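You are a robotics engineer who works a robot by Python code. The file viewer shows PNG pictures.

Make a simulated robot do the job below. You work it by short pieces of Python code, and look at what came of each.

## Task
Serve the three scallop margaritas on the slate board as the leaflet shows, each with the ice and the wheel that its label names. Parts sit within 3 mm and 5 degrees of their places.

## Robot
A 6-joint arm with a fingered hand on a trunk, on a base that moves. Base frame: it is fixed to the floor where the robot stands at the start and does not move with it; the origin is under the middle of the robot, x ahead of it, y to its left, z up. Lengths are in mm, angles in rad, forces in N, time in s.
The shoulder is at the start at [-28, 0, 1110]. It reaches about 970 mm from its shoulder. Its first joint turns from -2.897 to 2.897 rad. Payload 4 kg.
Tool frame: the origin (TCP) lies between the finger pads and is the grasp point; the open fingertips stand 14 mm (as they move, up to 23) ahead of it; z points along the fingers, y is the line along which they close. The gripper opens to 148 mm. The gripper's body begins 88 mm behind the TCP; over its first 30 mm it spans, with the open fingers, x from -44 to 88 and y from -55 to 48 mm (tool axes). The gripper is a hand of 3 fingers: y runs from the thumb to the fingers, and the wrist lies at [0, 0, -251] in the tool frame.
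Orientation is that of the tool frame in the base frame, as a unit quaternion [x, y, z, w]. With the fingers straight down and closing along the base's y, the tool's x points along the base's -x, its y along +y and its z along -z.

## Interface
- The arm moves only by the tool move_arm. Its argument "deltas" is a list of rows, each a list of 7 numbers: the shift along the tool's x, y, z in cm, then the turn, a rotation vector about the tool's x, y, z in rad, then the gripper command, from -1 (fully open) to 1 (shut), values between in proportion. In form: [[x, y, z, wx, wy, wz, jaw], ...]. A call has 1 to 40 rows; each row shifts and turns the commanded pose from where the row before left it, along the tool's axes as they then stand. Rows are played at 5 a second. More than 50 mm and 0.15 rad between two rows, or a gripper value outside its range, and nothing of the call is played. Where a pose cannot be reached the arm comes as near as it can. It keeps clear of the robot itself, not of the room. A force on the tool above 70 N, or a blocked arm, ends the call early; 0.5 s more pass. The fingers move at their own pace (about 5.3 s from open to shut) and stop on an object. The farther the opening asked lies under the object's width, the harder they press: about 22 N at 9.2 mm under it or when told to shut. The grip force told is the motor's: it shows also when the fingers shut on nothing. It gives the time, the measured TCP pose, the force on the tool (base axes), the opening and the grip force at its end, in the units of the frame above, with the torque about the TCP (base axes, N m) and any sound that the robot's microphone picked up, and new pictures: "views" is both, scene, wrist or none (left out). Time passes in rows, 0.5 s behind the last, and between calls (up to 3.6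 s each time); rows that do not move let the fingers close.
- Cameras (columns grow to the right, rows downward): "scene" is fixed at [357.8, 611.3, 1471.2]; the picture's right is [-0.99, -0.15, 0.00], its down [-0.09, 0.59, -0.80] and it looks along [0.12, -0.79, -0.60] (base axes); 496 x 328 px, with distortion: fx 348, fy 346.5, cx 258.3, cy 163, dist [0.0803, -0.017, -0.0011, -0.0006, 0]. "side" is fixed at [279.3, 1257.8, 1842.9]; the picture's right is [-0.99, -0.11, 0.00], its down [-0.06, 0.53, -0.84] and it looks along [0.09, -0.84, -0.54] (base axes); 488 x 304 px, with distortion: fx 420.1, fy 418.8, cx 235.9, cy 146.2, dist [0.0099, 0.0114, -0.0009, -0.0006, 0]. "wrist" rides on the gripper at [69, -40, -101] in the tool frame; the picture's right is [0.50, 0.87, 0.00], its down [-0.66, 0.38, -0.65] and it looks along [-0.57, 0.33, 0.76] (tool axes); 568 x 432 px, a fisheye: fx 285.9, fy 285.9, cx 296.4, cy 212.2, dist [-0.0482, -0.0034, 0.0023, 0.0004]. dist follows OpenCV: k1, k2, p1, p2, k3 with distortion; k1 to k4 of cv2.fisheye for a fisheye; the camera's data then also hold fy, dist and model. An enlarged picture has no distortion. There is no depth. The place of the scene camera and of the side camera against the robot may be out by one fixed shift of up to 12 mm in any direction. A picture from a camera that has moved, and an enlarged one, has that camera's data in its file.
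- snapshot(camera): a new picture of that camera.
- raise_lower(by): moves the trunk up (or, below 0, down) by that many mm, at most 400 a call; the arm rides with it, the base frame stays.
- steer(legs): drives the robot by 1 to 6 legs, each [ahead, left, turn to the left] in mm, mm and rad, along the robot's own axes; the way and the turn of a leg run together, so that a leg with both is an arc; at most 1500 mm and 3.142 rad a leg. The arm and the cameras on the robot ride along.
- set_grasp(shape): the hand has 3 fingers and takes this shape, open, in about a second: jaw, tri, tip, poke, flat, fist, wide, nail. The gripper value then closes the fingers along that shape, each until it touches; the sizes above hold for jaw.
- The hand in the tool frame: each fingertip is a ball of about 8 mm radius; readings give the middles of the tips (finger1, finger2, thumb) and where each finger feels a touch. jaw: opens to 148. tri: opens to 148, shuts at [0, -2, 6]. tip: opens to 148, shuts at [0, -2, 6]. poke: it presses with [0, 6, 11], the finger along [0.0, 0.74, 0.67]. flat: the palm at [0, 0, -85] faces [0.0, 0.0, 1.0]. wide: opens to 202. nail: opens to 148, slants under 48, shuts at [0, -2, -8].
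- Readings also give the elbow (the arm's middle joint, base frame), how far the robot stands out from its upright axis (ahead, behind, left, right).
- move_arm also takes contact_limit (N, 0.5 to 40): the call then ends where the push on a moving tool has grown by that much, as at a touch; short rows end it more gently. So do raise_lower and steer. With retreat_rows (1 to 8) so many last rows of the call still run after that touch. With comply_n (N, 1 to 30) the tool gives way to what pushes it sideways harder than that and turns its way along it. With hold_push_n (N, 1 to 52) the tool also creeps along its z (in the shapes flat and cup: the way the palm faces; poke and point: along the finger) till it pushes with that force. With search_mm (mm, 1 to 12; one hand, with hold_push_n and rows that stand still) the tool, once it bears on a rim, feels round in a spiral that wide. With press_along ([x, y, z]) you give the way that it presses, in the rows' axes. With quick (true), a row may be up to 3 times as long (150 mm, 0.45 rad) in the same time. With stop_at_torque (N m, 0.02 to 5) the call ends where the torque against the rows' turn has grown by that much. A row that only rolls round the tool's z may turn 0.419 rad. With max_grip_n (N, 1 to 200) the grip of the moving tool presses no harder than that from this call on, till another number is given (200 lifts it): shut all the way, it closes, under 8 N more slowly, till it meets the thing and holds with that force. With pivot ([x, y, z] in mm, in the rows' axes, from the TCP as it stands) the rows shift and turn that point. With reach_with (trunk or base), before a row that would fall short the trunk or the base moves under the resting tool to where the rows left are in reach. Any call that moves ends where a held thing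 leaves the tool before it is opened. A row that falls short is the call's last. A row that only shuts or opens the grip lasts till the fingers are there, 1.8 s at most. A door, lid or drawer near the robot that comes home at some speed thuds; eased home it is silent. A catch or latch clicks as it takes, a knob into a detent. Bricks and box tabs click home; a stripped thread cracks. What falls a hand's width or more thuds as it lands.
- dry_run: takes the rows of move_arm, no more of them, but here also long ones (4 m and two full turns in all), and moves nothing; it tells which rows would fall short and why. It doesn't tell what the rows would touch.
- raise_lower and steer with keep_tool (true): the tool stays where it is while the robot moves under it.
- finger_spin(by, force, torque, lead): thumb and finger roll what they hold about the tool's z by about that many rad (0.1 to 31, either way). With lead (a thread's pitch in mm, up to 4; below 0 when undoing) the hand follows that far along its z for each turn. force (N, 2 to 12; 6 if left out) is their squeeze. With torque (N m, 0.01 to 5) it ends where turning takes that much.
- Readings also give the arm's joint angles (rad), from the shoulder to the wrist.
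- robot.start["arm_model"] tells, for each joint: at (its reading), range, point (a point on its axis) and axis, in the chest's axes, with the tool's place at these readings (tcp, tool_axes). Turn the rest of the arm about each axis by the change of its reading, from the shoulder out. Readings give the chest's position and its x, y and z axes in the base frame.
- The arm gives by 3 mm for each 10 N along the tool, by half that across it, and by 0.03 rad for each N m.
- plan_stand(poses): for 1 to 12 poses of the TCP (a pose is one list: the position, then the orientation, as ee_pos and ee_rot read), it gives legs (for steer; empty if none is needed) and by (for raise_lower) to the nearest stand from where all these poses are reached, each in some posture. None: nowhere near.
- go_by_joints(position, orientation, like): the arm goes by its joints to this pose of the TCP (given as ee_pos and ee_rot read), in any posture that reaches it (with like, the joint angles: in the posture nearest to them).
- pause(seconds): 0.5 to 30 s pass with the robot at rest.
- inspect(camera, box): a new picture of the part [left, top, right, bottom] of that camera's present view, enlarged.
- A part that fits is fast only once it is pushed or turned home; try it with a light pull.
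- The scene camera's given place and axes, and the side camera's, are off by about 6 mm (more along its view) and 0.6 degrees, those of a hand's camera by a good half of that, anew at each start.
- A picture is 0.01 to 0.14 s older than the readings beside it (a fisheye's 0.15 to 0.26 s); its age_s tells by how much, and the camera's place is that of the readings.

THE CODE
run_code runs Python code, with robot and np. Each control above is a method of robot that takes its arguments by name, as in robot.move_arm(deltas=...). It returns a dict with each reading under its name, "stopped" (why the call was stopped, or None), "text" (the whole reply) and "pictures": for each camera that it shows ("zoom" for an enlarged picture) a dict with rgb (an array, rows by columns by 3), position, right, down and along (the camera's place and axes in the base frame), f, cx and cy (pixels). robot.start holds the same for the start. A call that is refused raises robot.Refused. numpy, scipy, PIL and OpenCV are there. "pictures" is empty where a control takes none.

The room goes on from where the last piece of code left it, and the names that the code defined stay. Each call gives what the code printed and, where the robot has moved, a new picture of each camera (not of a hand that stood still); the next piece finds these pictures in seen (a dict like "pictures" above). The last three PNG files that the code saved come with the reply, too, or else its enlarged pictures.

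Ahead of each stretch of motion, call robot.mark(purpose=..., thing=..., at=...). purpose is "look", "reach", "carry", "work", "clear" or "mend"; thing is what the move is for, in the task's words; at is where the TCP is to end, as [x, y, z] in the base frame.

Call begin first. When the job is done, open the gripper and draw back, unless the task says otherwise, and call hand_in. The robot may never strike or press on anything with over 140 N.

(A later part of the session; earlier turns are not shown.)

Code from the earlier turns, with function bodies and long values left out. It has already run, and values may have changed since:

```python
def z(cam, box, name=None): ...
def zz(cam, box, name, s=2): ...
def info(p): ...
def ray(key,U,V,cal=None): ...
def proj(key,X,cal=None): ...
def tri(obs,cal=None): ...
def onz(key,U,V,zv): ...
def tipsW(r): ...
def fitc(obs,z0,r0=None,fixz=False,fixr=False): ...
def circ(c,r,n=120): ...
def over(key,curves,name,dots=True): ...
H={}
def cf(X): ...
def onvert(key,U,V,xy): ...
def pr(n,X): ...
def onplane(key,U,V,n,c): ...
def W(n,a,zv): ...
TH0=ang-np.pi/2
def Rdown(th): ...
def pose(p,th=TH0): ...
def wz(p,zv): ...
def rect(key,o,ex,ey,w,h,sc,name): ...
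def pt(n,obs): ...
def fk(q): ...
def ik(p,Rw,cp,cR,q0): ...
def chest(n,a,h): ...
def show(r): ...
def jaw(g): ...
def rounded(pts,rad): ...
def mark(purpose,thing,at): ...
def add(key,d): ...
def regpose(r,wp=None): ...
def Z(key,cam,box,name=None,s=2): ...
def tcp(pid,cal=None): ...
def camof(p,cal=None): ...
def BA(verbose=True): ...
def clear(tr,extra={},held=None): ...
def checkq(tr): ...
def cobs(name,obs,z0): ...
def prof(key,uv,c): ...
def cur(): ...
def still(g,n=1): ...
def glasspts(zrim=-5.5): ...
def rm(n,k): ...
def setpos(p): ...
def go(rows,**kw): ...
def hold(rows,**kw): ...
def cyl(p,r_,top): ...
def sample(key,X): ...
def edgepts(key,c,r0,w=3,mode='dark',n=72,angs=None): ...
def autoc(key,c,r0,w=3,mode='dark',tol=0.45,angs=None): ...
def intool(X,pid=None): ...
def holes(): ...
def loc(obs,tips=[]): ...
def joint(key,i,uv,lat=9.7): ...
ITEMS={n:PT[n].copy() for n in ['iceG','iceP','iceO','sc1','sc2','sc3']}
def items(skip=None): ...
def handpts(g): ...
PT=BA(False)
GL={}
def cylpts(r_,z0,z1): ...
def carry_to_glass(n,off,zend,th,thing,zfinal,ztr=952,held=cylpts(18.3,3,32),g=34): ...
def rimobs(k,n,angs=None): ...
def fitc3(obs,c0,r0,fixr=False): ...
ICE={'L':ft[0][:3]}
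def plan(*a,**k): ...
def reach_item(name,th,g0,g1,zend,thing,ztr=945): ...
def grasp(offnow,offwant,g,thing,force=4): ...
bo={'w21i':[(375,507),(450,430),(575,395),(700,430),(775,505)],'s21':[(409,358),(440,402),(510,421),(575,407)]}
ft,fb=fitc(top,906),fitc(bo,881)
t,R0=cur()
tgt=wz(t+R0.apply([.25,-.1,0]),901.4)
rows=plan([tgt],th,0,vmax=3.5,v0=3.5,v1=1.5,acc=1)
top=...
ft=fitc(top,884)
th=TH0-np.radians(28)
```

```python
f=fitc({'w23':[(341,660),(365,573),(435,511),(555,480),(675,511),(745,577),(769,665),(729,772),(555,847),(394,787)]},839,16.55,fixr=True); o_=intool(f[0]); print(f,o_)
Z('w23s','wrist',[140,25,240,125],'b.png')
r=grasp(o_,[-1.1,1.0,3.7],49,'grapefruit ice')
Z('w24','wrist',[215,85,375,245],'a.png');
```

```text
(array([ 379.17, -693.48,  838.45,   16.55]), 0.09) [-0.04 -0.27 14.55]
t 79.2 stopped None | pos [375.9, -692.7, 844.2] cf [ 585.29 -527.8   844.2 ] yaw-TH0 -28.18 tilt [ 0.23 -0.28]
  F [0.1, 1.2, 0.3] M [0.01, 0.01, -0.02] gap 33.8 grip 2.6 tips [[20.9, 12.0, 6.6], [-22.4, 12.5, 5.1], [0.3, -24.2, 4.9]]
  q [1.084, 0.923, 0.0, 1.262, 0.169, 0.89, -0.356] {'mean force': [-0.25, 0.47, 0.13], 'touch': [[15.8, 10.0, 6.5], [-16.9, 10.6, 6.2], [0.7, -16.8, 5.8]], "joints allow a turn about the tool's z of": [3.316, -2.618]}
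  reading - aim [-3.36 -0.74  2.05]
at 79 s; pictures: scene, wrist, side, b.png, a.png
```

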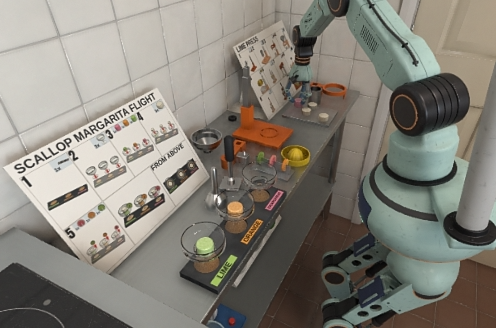

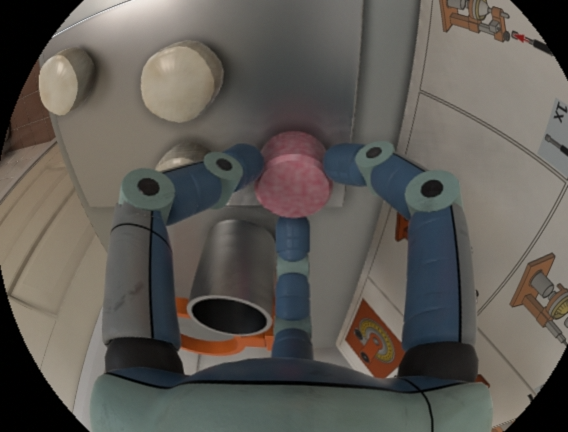

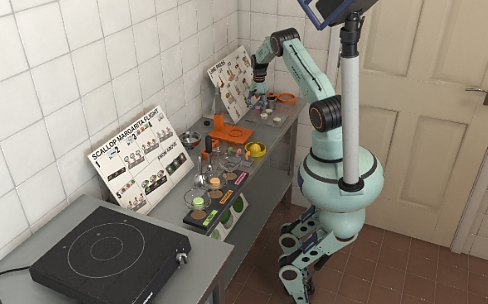

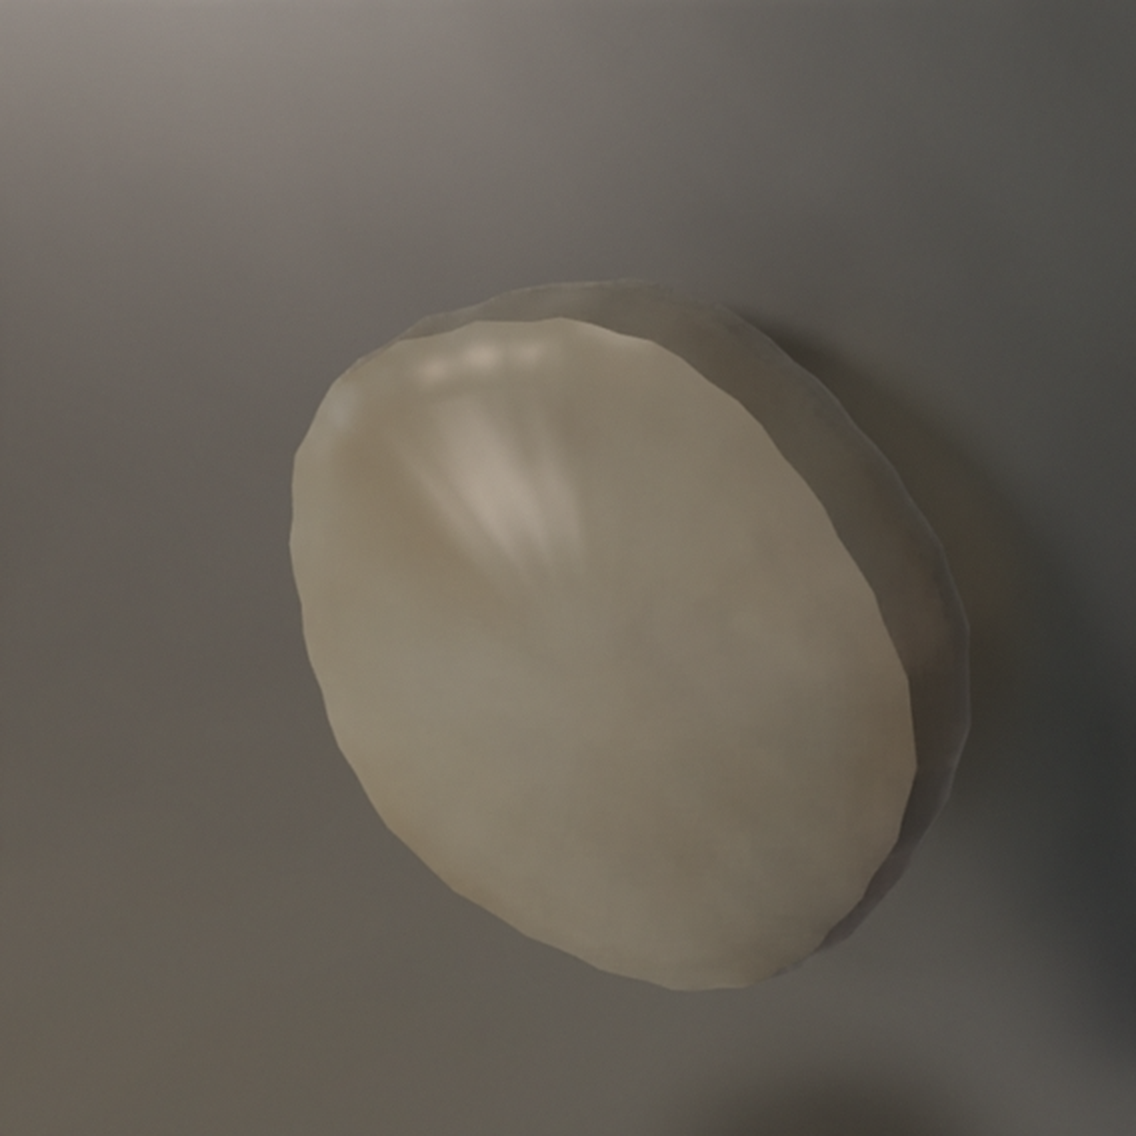

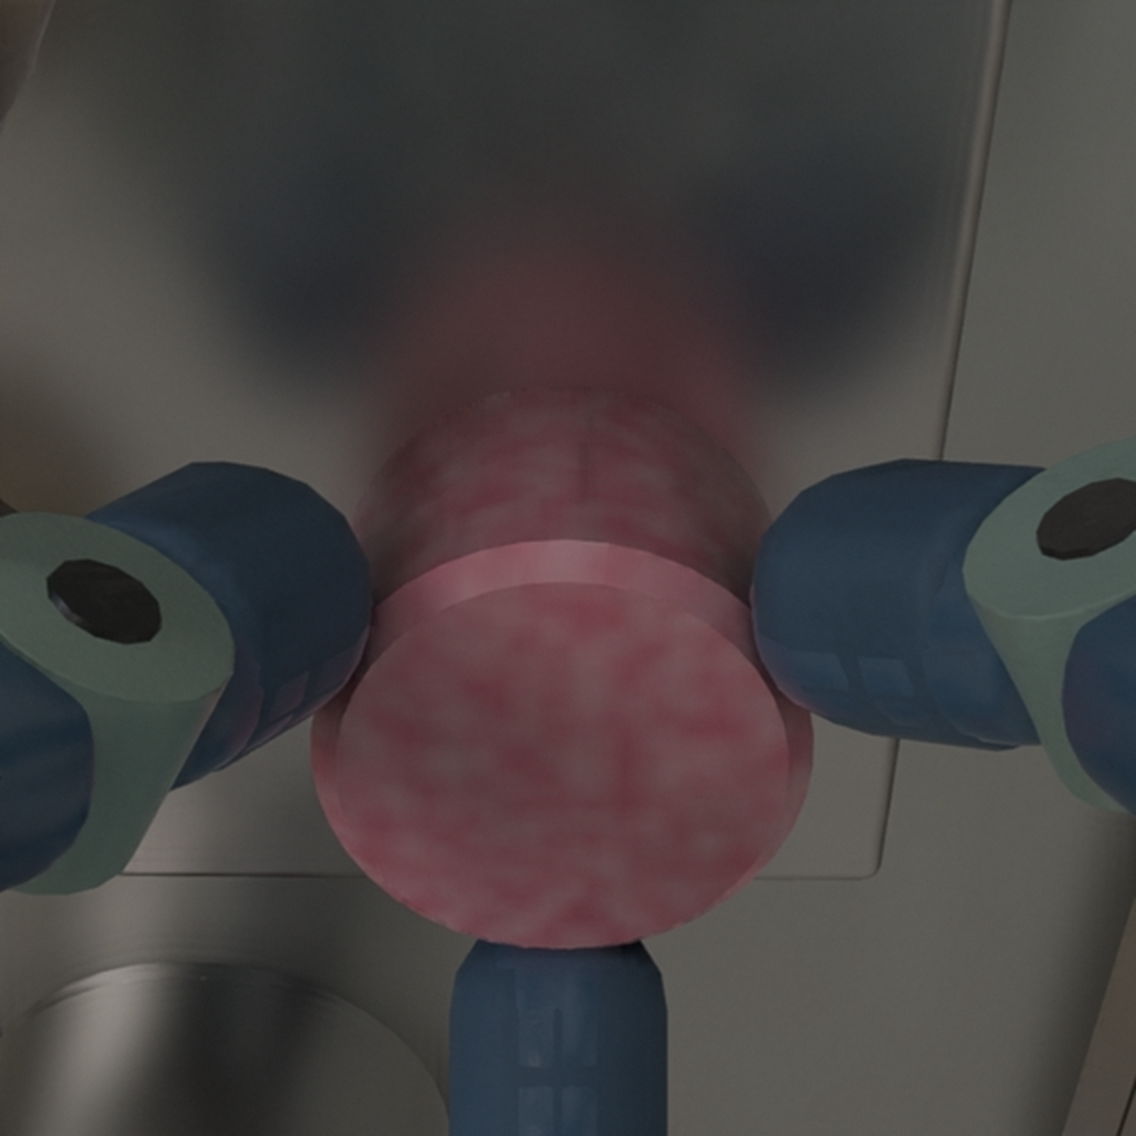

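```python
del ITEMS['iceP']
r=carry_to_glass('G',[-0.9,1.3],910,th,'grapefruit ice',902)
Z('w25','wrist',[160,30,430,290],'a.png');Z('s25','scene',[236,157,286,197],'b.png');Z('w25r','wrist',[205,225,340,330],'c.png')
print(proj('w25',[PT[n] for n in ['G3','G4','rackA','fin_end']]))
```

```text
23 {'cup': 12.0, 'sc1': 15.6, 'sc2': 23.1, 'lever': 38.5, 'leaf2': 40.7}
qmin [-0.09  0.08  0.    1.26 -0.03  0.51 -0.35] qmax [1.08 0.91 0.   2.31 0.17 0.96 0.94] maxstep [0.13 0.08 0.   0.13 0.03 0.05 0.15]
t 84.2 stopped None | pos [457.5, -106.4, 910.1] cf [466.8   52.18 910.1 ] yaw-TH0 -28.22 tilt [0. 0.]
  F [0.1, -0.4, -0.4] M [-0.01, 0.01, 0.02] gap 33.1 grip 3.8 tips [[20.9, 12.0, 6.6], [-22.4, 12.5, 5.1], [0.2, -23.6, 5.4]]
  q [-0.091, 0.23, 0.0, 2.253, -0.03, 0.513, 0.946] {'touch': [[16.8, 9.3, 5.8], [-15.9, 9.6, 6.0], [0.4, -16.7, 6.3]], "joints allow a turn about the tool's z of": [2.094, -3.84]}
  reading - aim [-0.56  2.32  0.1 ]
[[283.25 289.49]
 [371.23 290.77]
 [435.88 837.51]
 [444.43 984.11]]
at 84 s; pictures: scene, wrist, side, a.png, b.png, c.png
```

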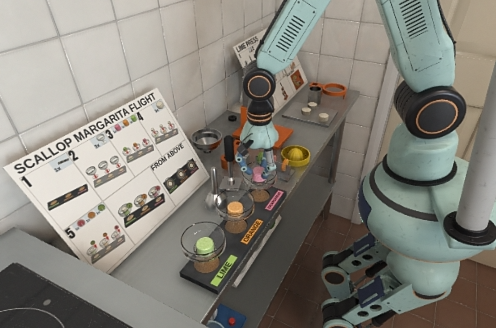

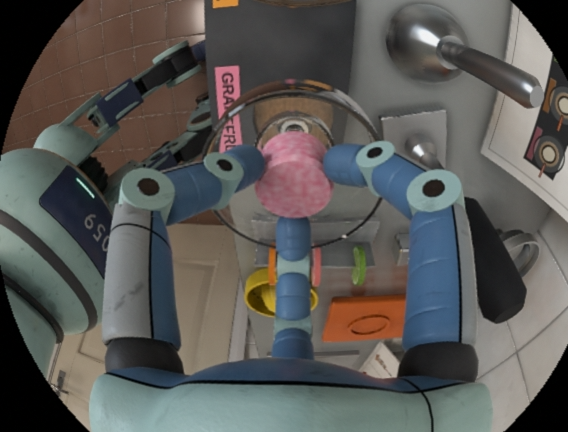

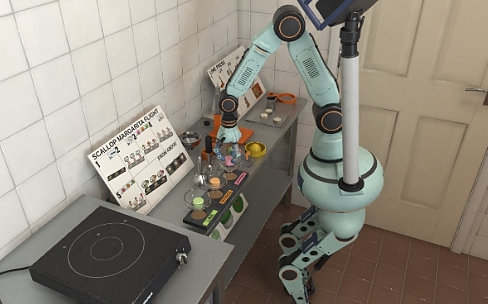

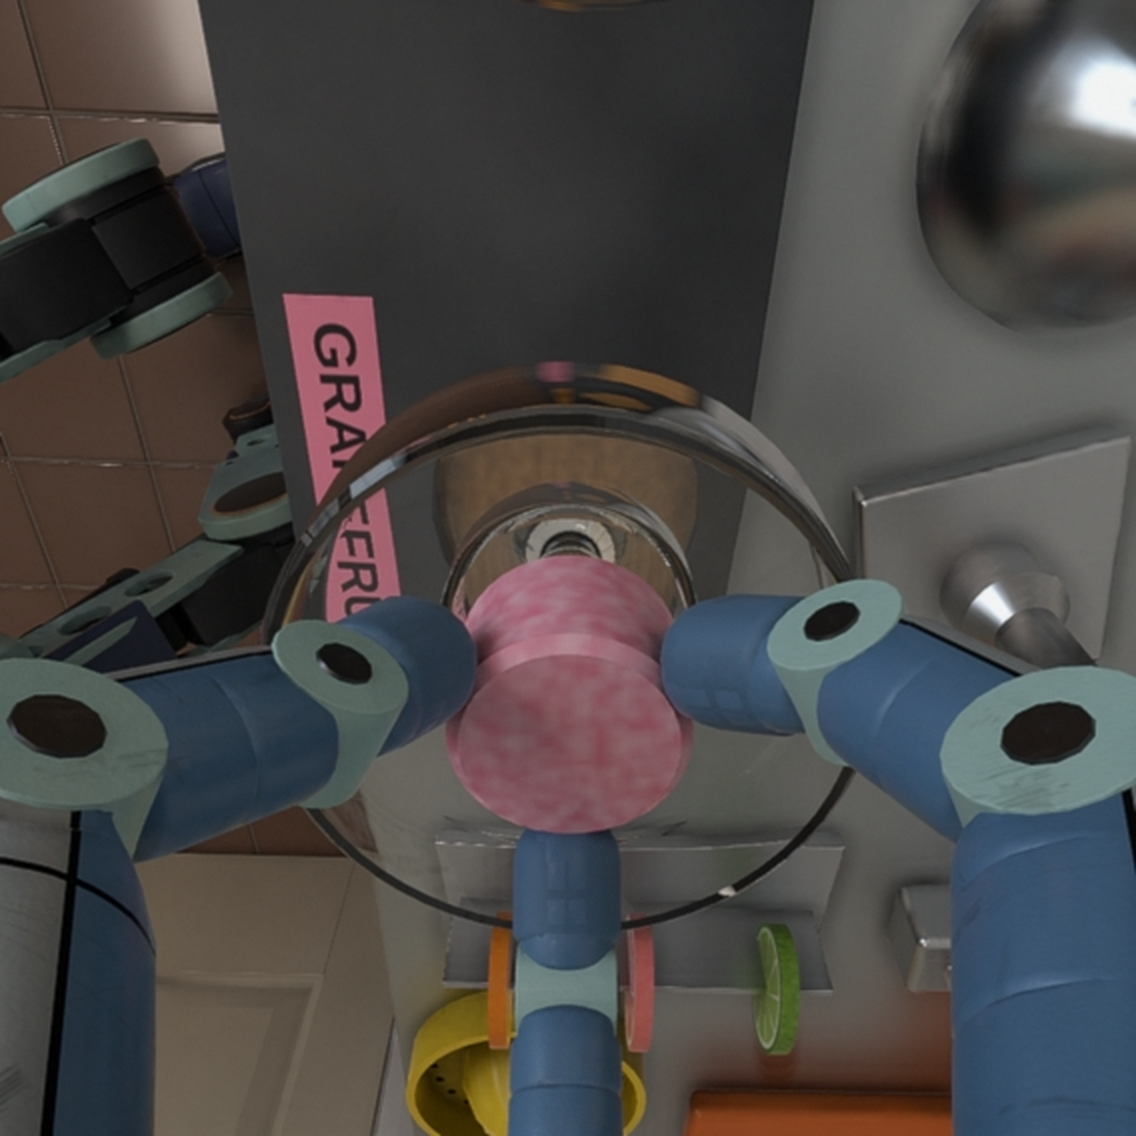

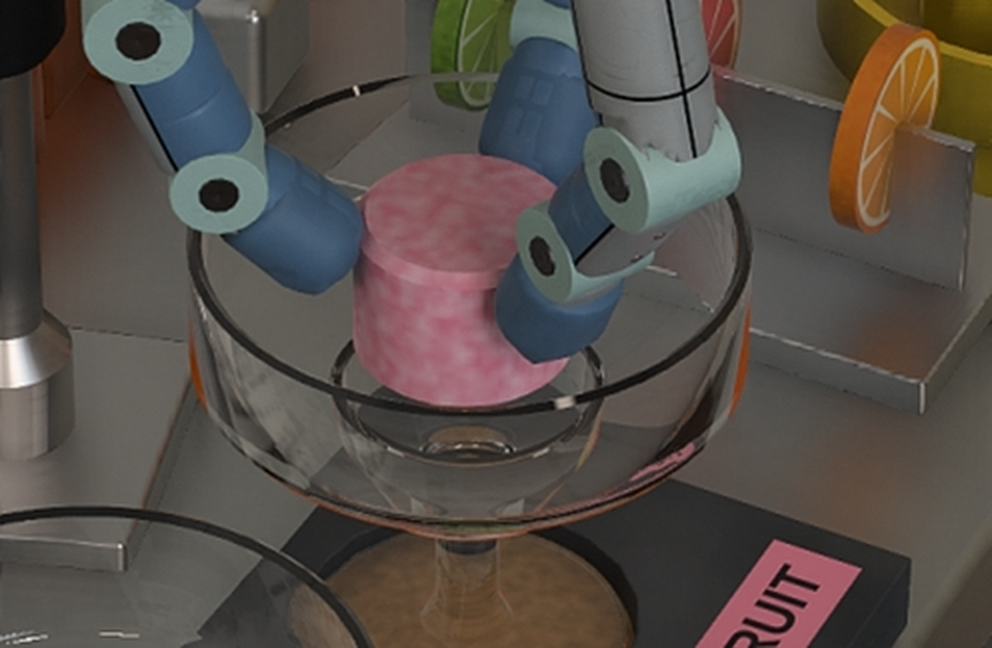

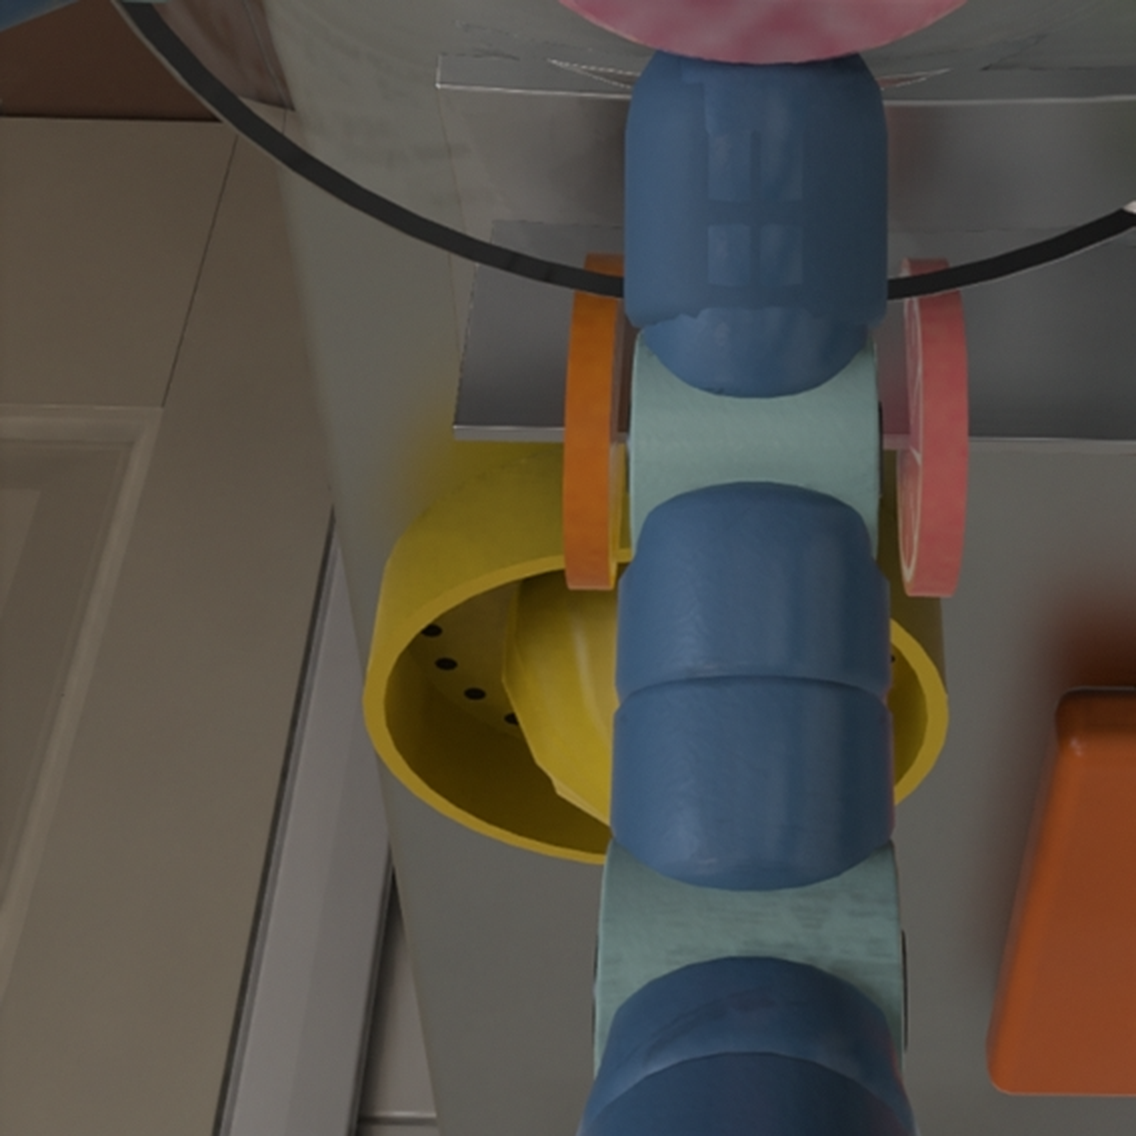

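```python
loc([rimobs('w25','G'),('w25','G3',(283,294)),('w25','G4',(372,296)),('w25r','fin_end',(455,434))])
rimobs('s25','G')
top={'w25':[(459,738),(481,689),(523,662),(570,654),(618,662),(663,693),(682,738),(655,799),(570,833),(490,802)],'s25':[(365,211),(390,174),(465,153),(535,171),(390,254),(450,271),(500,268)]}
bo={'w25':[(471,608),(511,570),(569,555),(627,570),(665,606)],'s25':[(353,345),(380,384),(430,402),(530,391),(565,365)]}
ft,fb=fitc(top,906),fitc(bo,881); print(ft,intool(ft[0]),fb,intool(fb[0]),GL['G'],intool(GL['G']))
Z('w25g','wrist',[300,225,390,305],'a.png');
```

```text
rim w25 46 (array([ 457.8 , -110.89,  900.58,   45.09]), 0.17)
loc [ 458.55 -107.96  910.22] d [ 1.05 -1.56  0.12] [0.   0.   0.03] res [ 0.12 -0.    0.2   0.15 -0.5  -0.19  0.21  0.06]
rim s25 42 (array([ 457.97, -110.1 ,  900.58,   45.54]), 0.14)
(array([ 458.76, -110.19,  905.82,   16.35]), 0.18) [-1.35  1.79  4.4 ] (array([ 458.75, -109.45,  880.44,   18.42]), 0.19) [-0.85  1.24 29.79] [ 458.28 -110.29  900.58] [-1.77  1.54  9.64]
at 84 s; pictures: a.png
```

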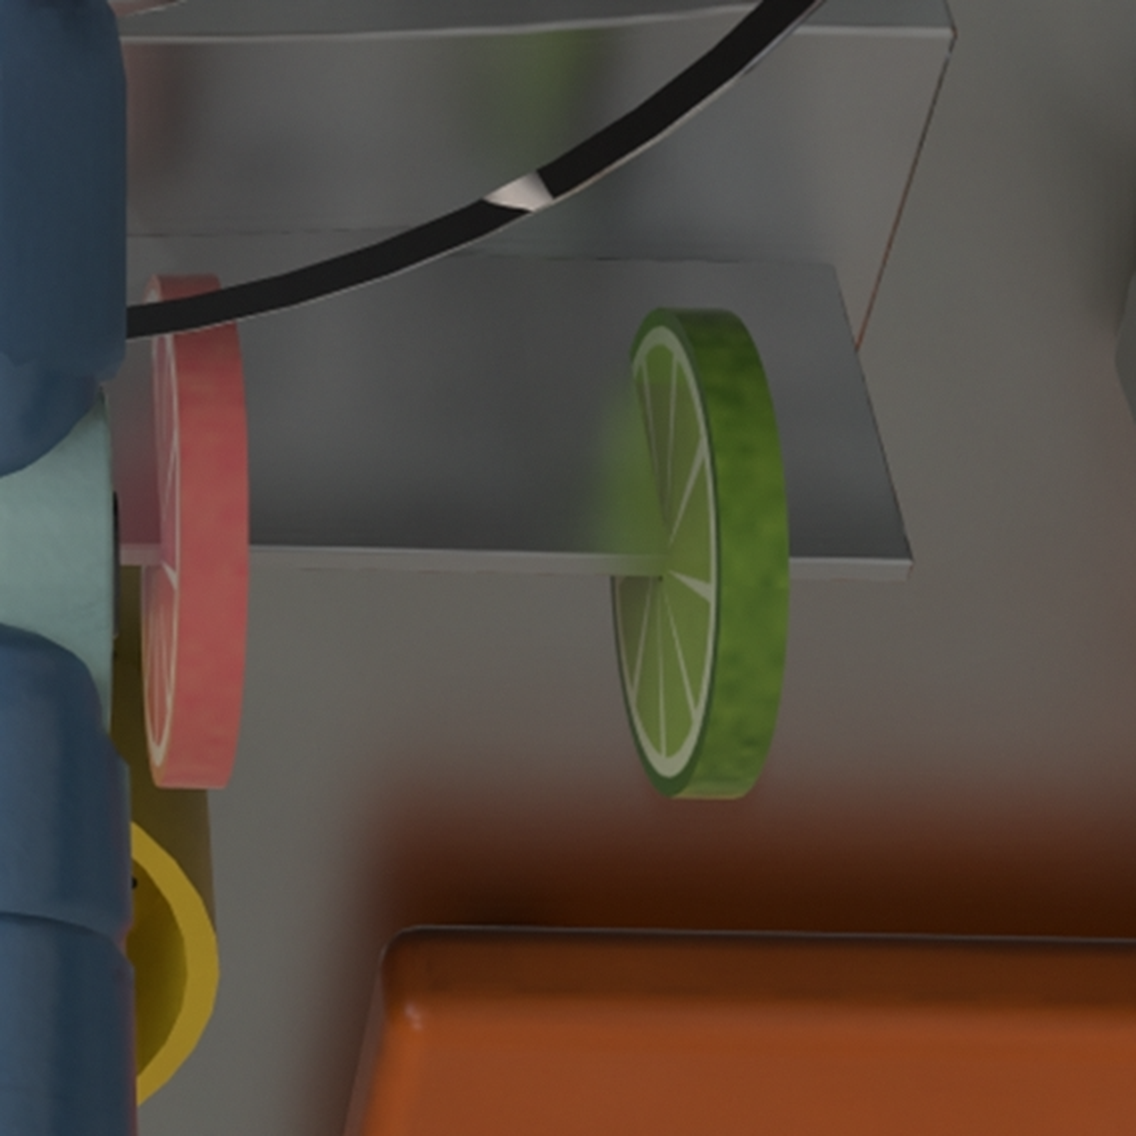

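```python
t,R0=cur(); tgt=wz(t+R0.apply([-1.0,.3,0]),901.6)
rows=plan([wz(tgt,906),tgt],th,0,rad=2,vmax=3.5,v0=3.5,v1=1.5,acc=1)
mark('carry','grapefruit ice',tgt)
r=go(rows+still(0,2)+still(38.5,1))
Z('w26','wrist',[160,30,430,290],'a.png');Z('s26','scene',[236,157,286,197],'b.png');
rimobs('s26','G');rimobs('w26','G');print(proj('w26',[PT[n] for n in ['G3','G4','fin_end']]))
```

```text
t 86.1 stopped None | pos [457.1, -107.6, 901.7] cf [466.83  50.91 901.7 ] yaw-TH0 -28.22 tilt [ 0.15 -0.07]
  F [-0.6, -0.6, -0.6] M [0.02, -0.01, -0.02] gap 36.4 grip 0.1 tips [[22.6, 12.9, 5.0], [-24.1, 14.8, 6.0], [-0.6, -25.9, 5.4]]
  q [-0.087, 0.251, 0.0, 2.26, -0.03, 0.485, 0.944] {'mean force': [-0.25, 0.21, -0.33], "joints allow a turn about the tool's z of": [2.094, -3.84]}
  reading - aim [-0.91  1.26  0.1 ]
rim s26 41 (array([ 458.08, -110.02,  900.58,   45.54]), 0.14)
rim w26 46 (array([ 458.01, -110.96,  900.58,   45.77]), 0.14)
[[ 270.01  297.92]
 [ 361.62  299.19]
 [ 440.56 1006.55]]
at 86 s; pictures: scene, wrist, side, a.png, b.png
```

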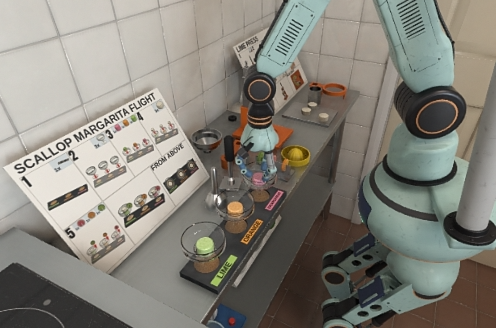

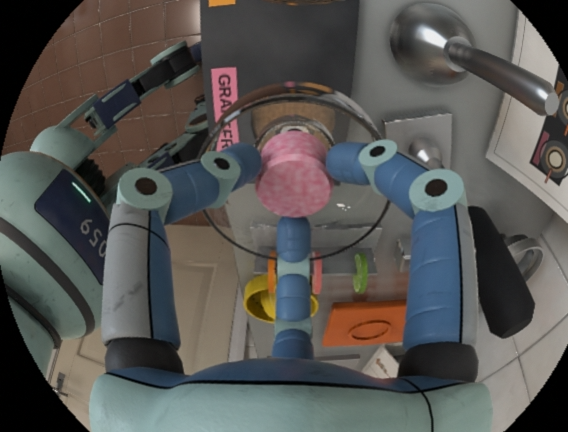

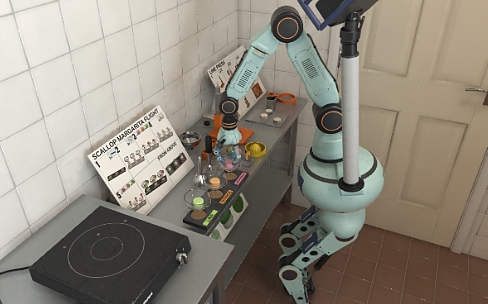

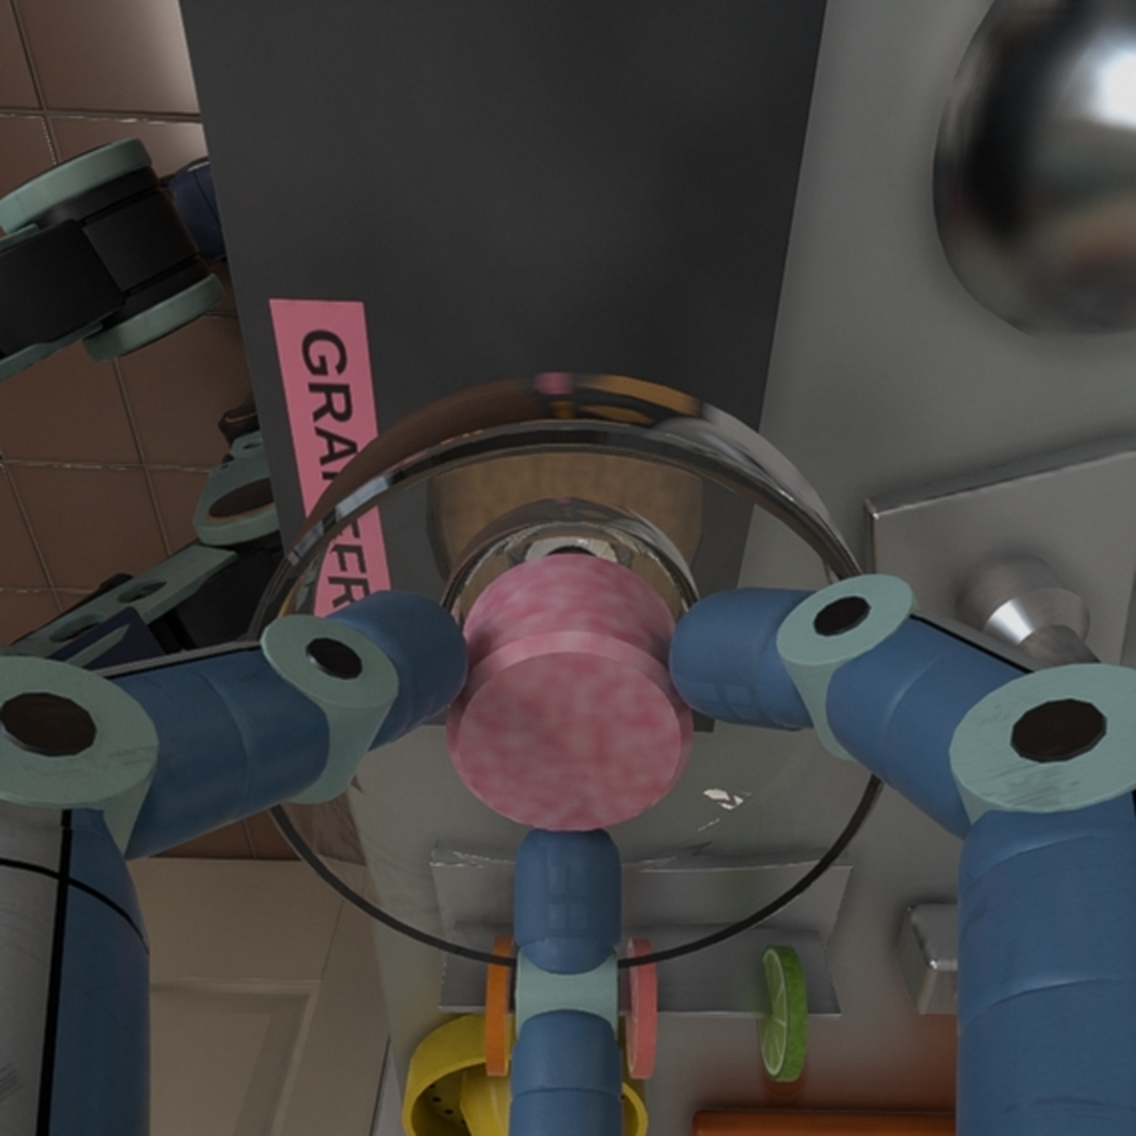

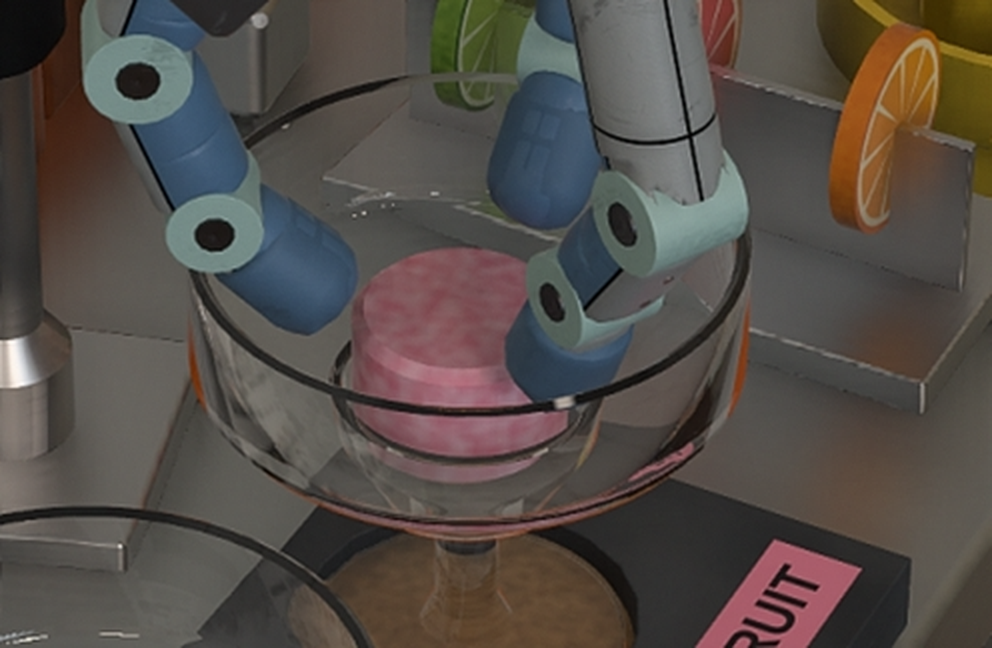

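```python
Z('w27','wrist',[160,30,430,290],'a.png');Z('s27','scene',[236,157,286,197],'b.png');
```

```text
at 86 s; pictures: a.png, b.png
```

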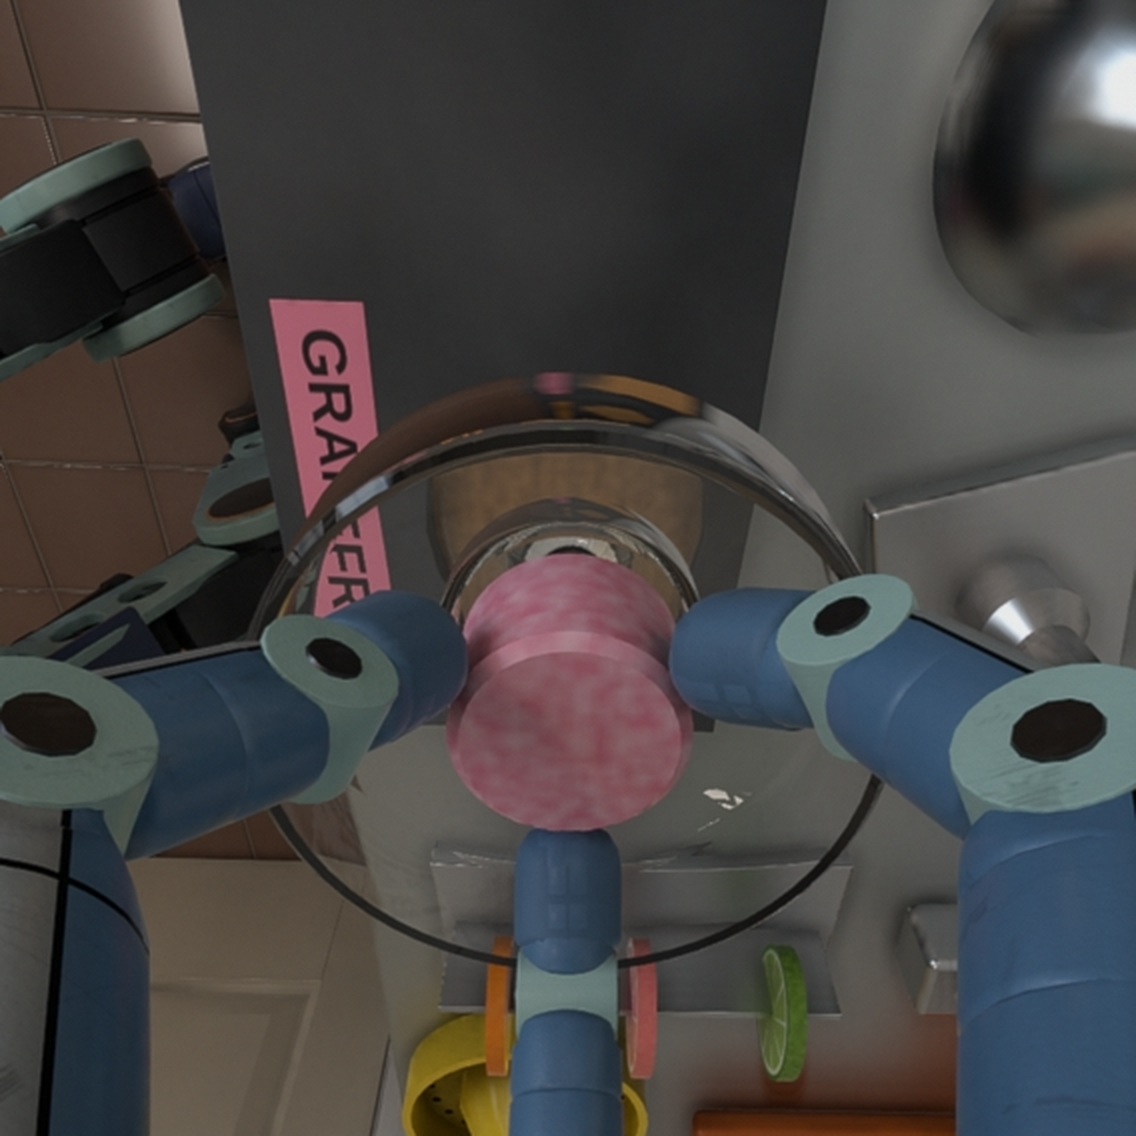

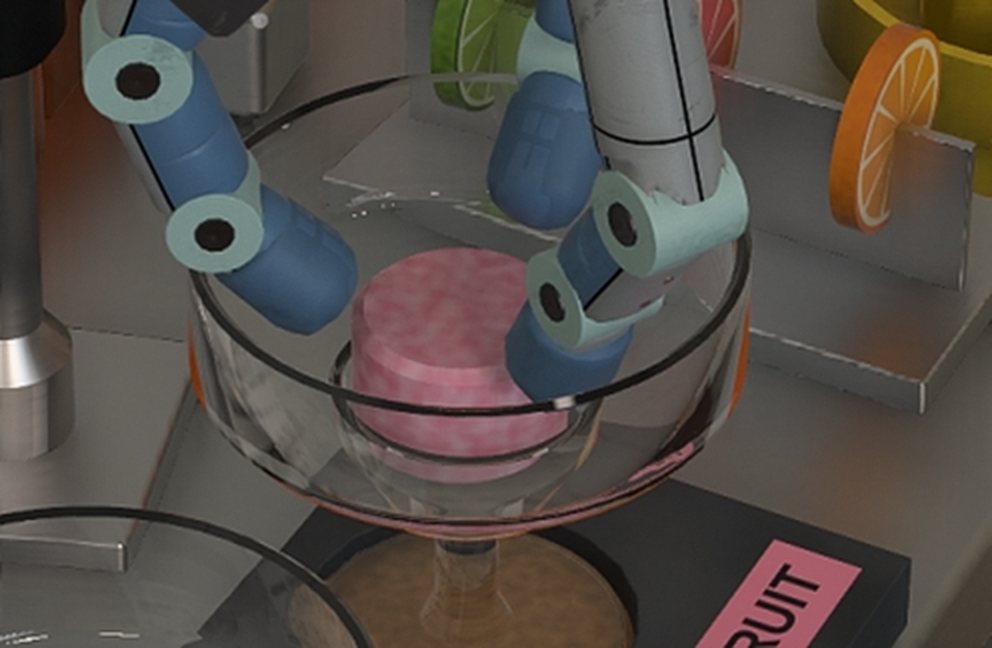

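```python
p=cur()[0]; r=show(robot.pause(seconds=0.5)); setpos(p)
Z('w27','wrist',[160,30,430,290],'a.png');Z('s27','scene',[236,157,286,197],'b.png');
```

```text
t 86.6 stopped None | pos [457.1, -107.6, 901.7] cf [466.83  50.91 901.7 ] yaw-TH0 -28.22 tilt [ 0.15 -0.07]
  F [-0.2, 0.1, 0.7] M [-0.01, -0.01, 0.0] gap 36.7 grip 0.0 tips [[22.6, 12.9, 5.0], [-24.1, 14.8, 6.0], [-0.6, -25.9, 5.4]]
  q [-0.087, 0.25, 0.0, 2.26, -0.03, 0.485, 0.944] {'mean force': [0.0, -0.58, 0.18], 'touch': [[38.2, 22.3, -0.1], None, None]}
at 87 s; pictures: scene, wrist, side, a.png, b.png
```

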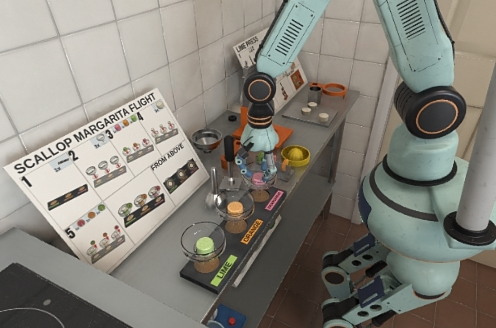

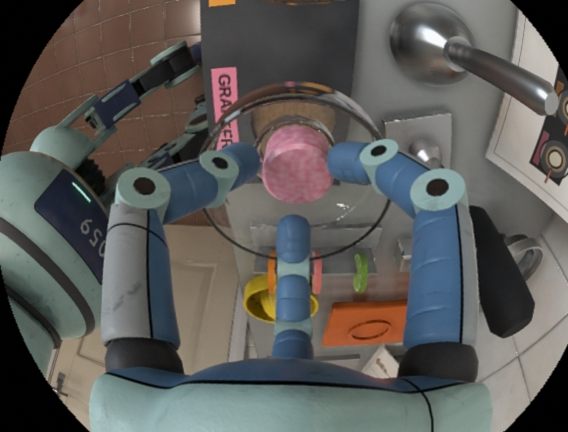

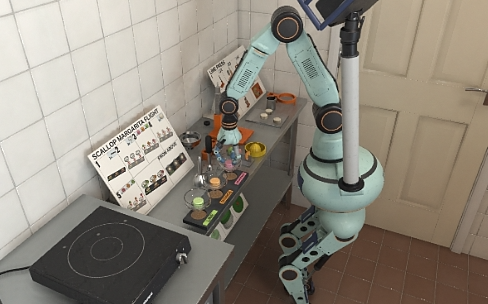

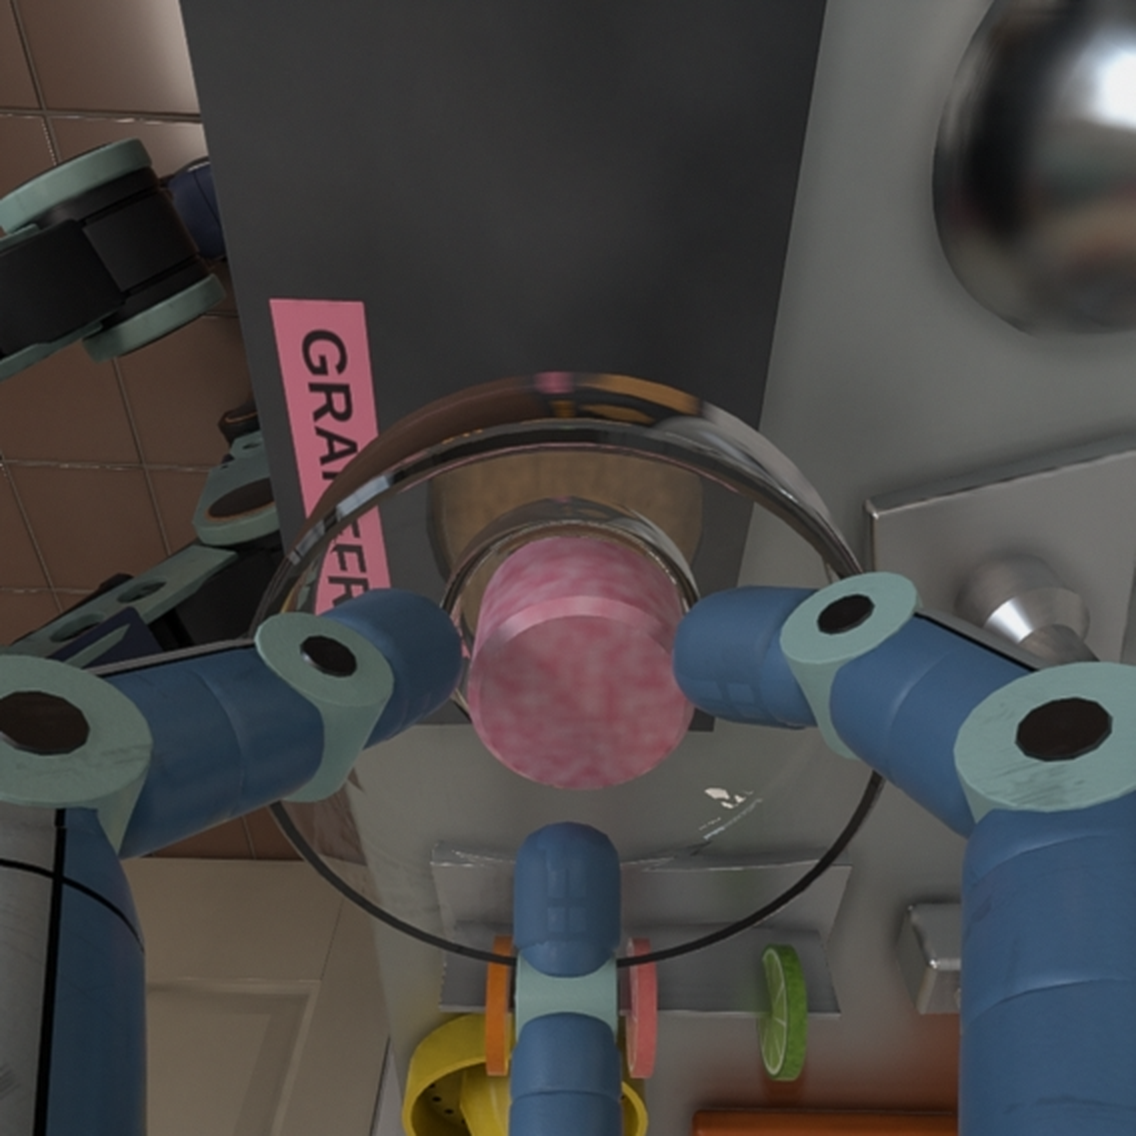

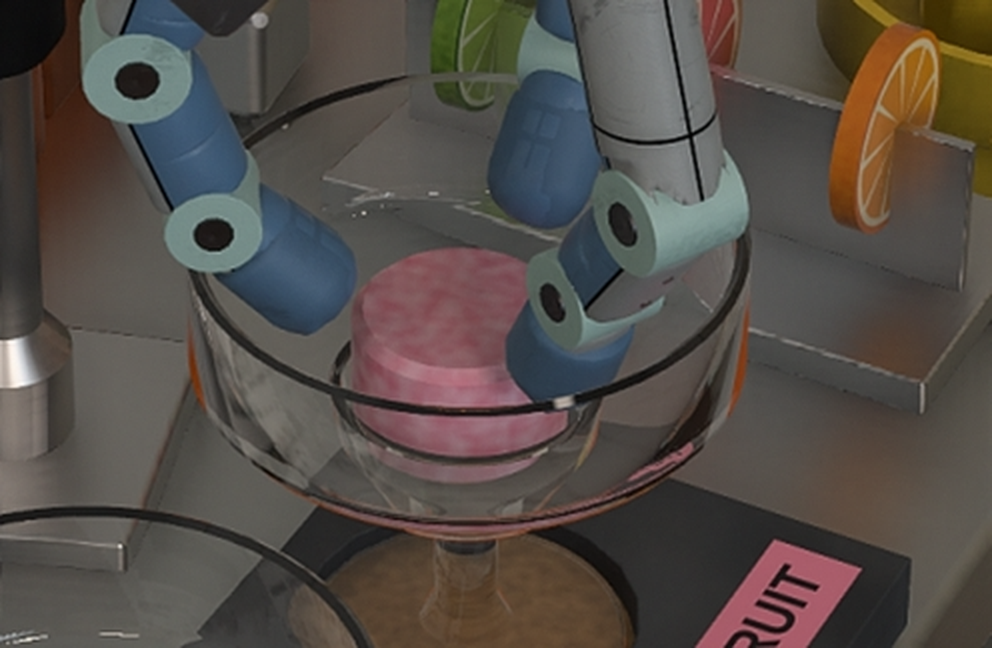

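```python
loc([rimobs('w27','G'),('w27','G3',(269,298)),('w27','G4',(362,301)),('w27','fin_end',(440,1007))])
top={'w27':[(479,700),(503,644),(545,621),(585,616),(630,624),(668,652),(686,722),(660,763),(585,789),(505,760)],'s27':[(364,307),(390,268),(465,247),(520,258),(390,350),(450,368),(500,365)]}
ft=fitc(top,884); print(ft,fitc3(top,ft[0],16.55),GL['G'],H['G']); ICE['G']=ft[0][:3]
Z('w27i','wrist',[250,112,345,207],'a.png');Z('s27i','scene',[248,168,272,190],'b.png');Z('d27','side',[183,155,245,205],'c.png');
```

```text
rim w27 45 (array([ 458.19, -110.86,  900.58,   45.68]), 0.19)
loc [ 458.05 -108.68  901.3 ] d [ 0.95 -1.08 -0.4 ] [-0.03  0.    0.02] res [-0.2  -0.37  0.39  0.49 -0.24 -0.34  0.21  0.3 ]
(array([ 459.5 , -113.27,  883.44,   16.71]), 0.23) (array([ 459.45, -113.43,  883.29,   16.89]), array([ 0.05, -0.99]), 0.22) [ 458.28 -110.29  900.58] [ 457.21 -109.47  819.11]
at 87 s; pictures: a.png, b.png, c.png
```

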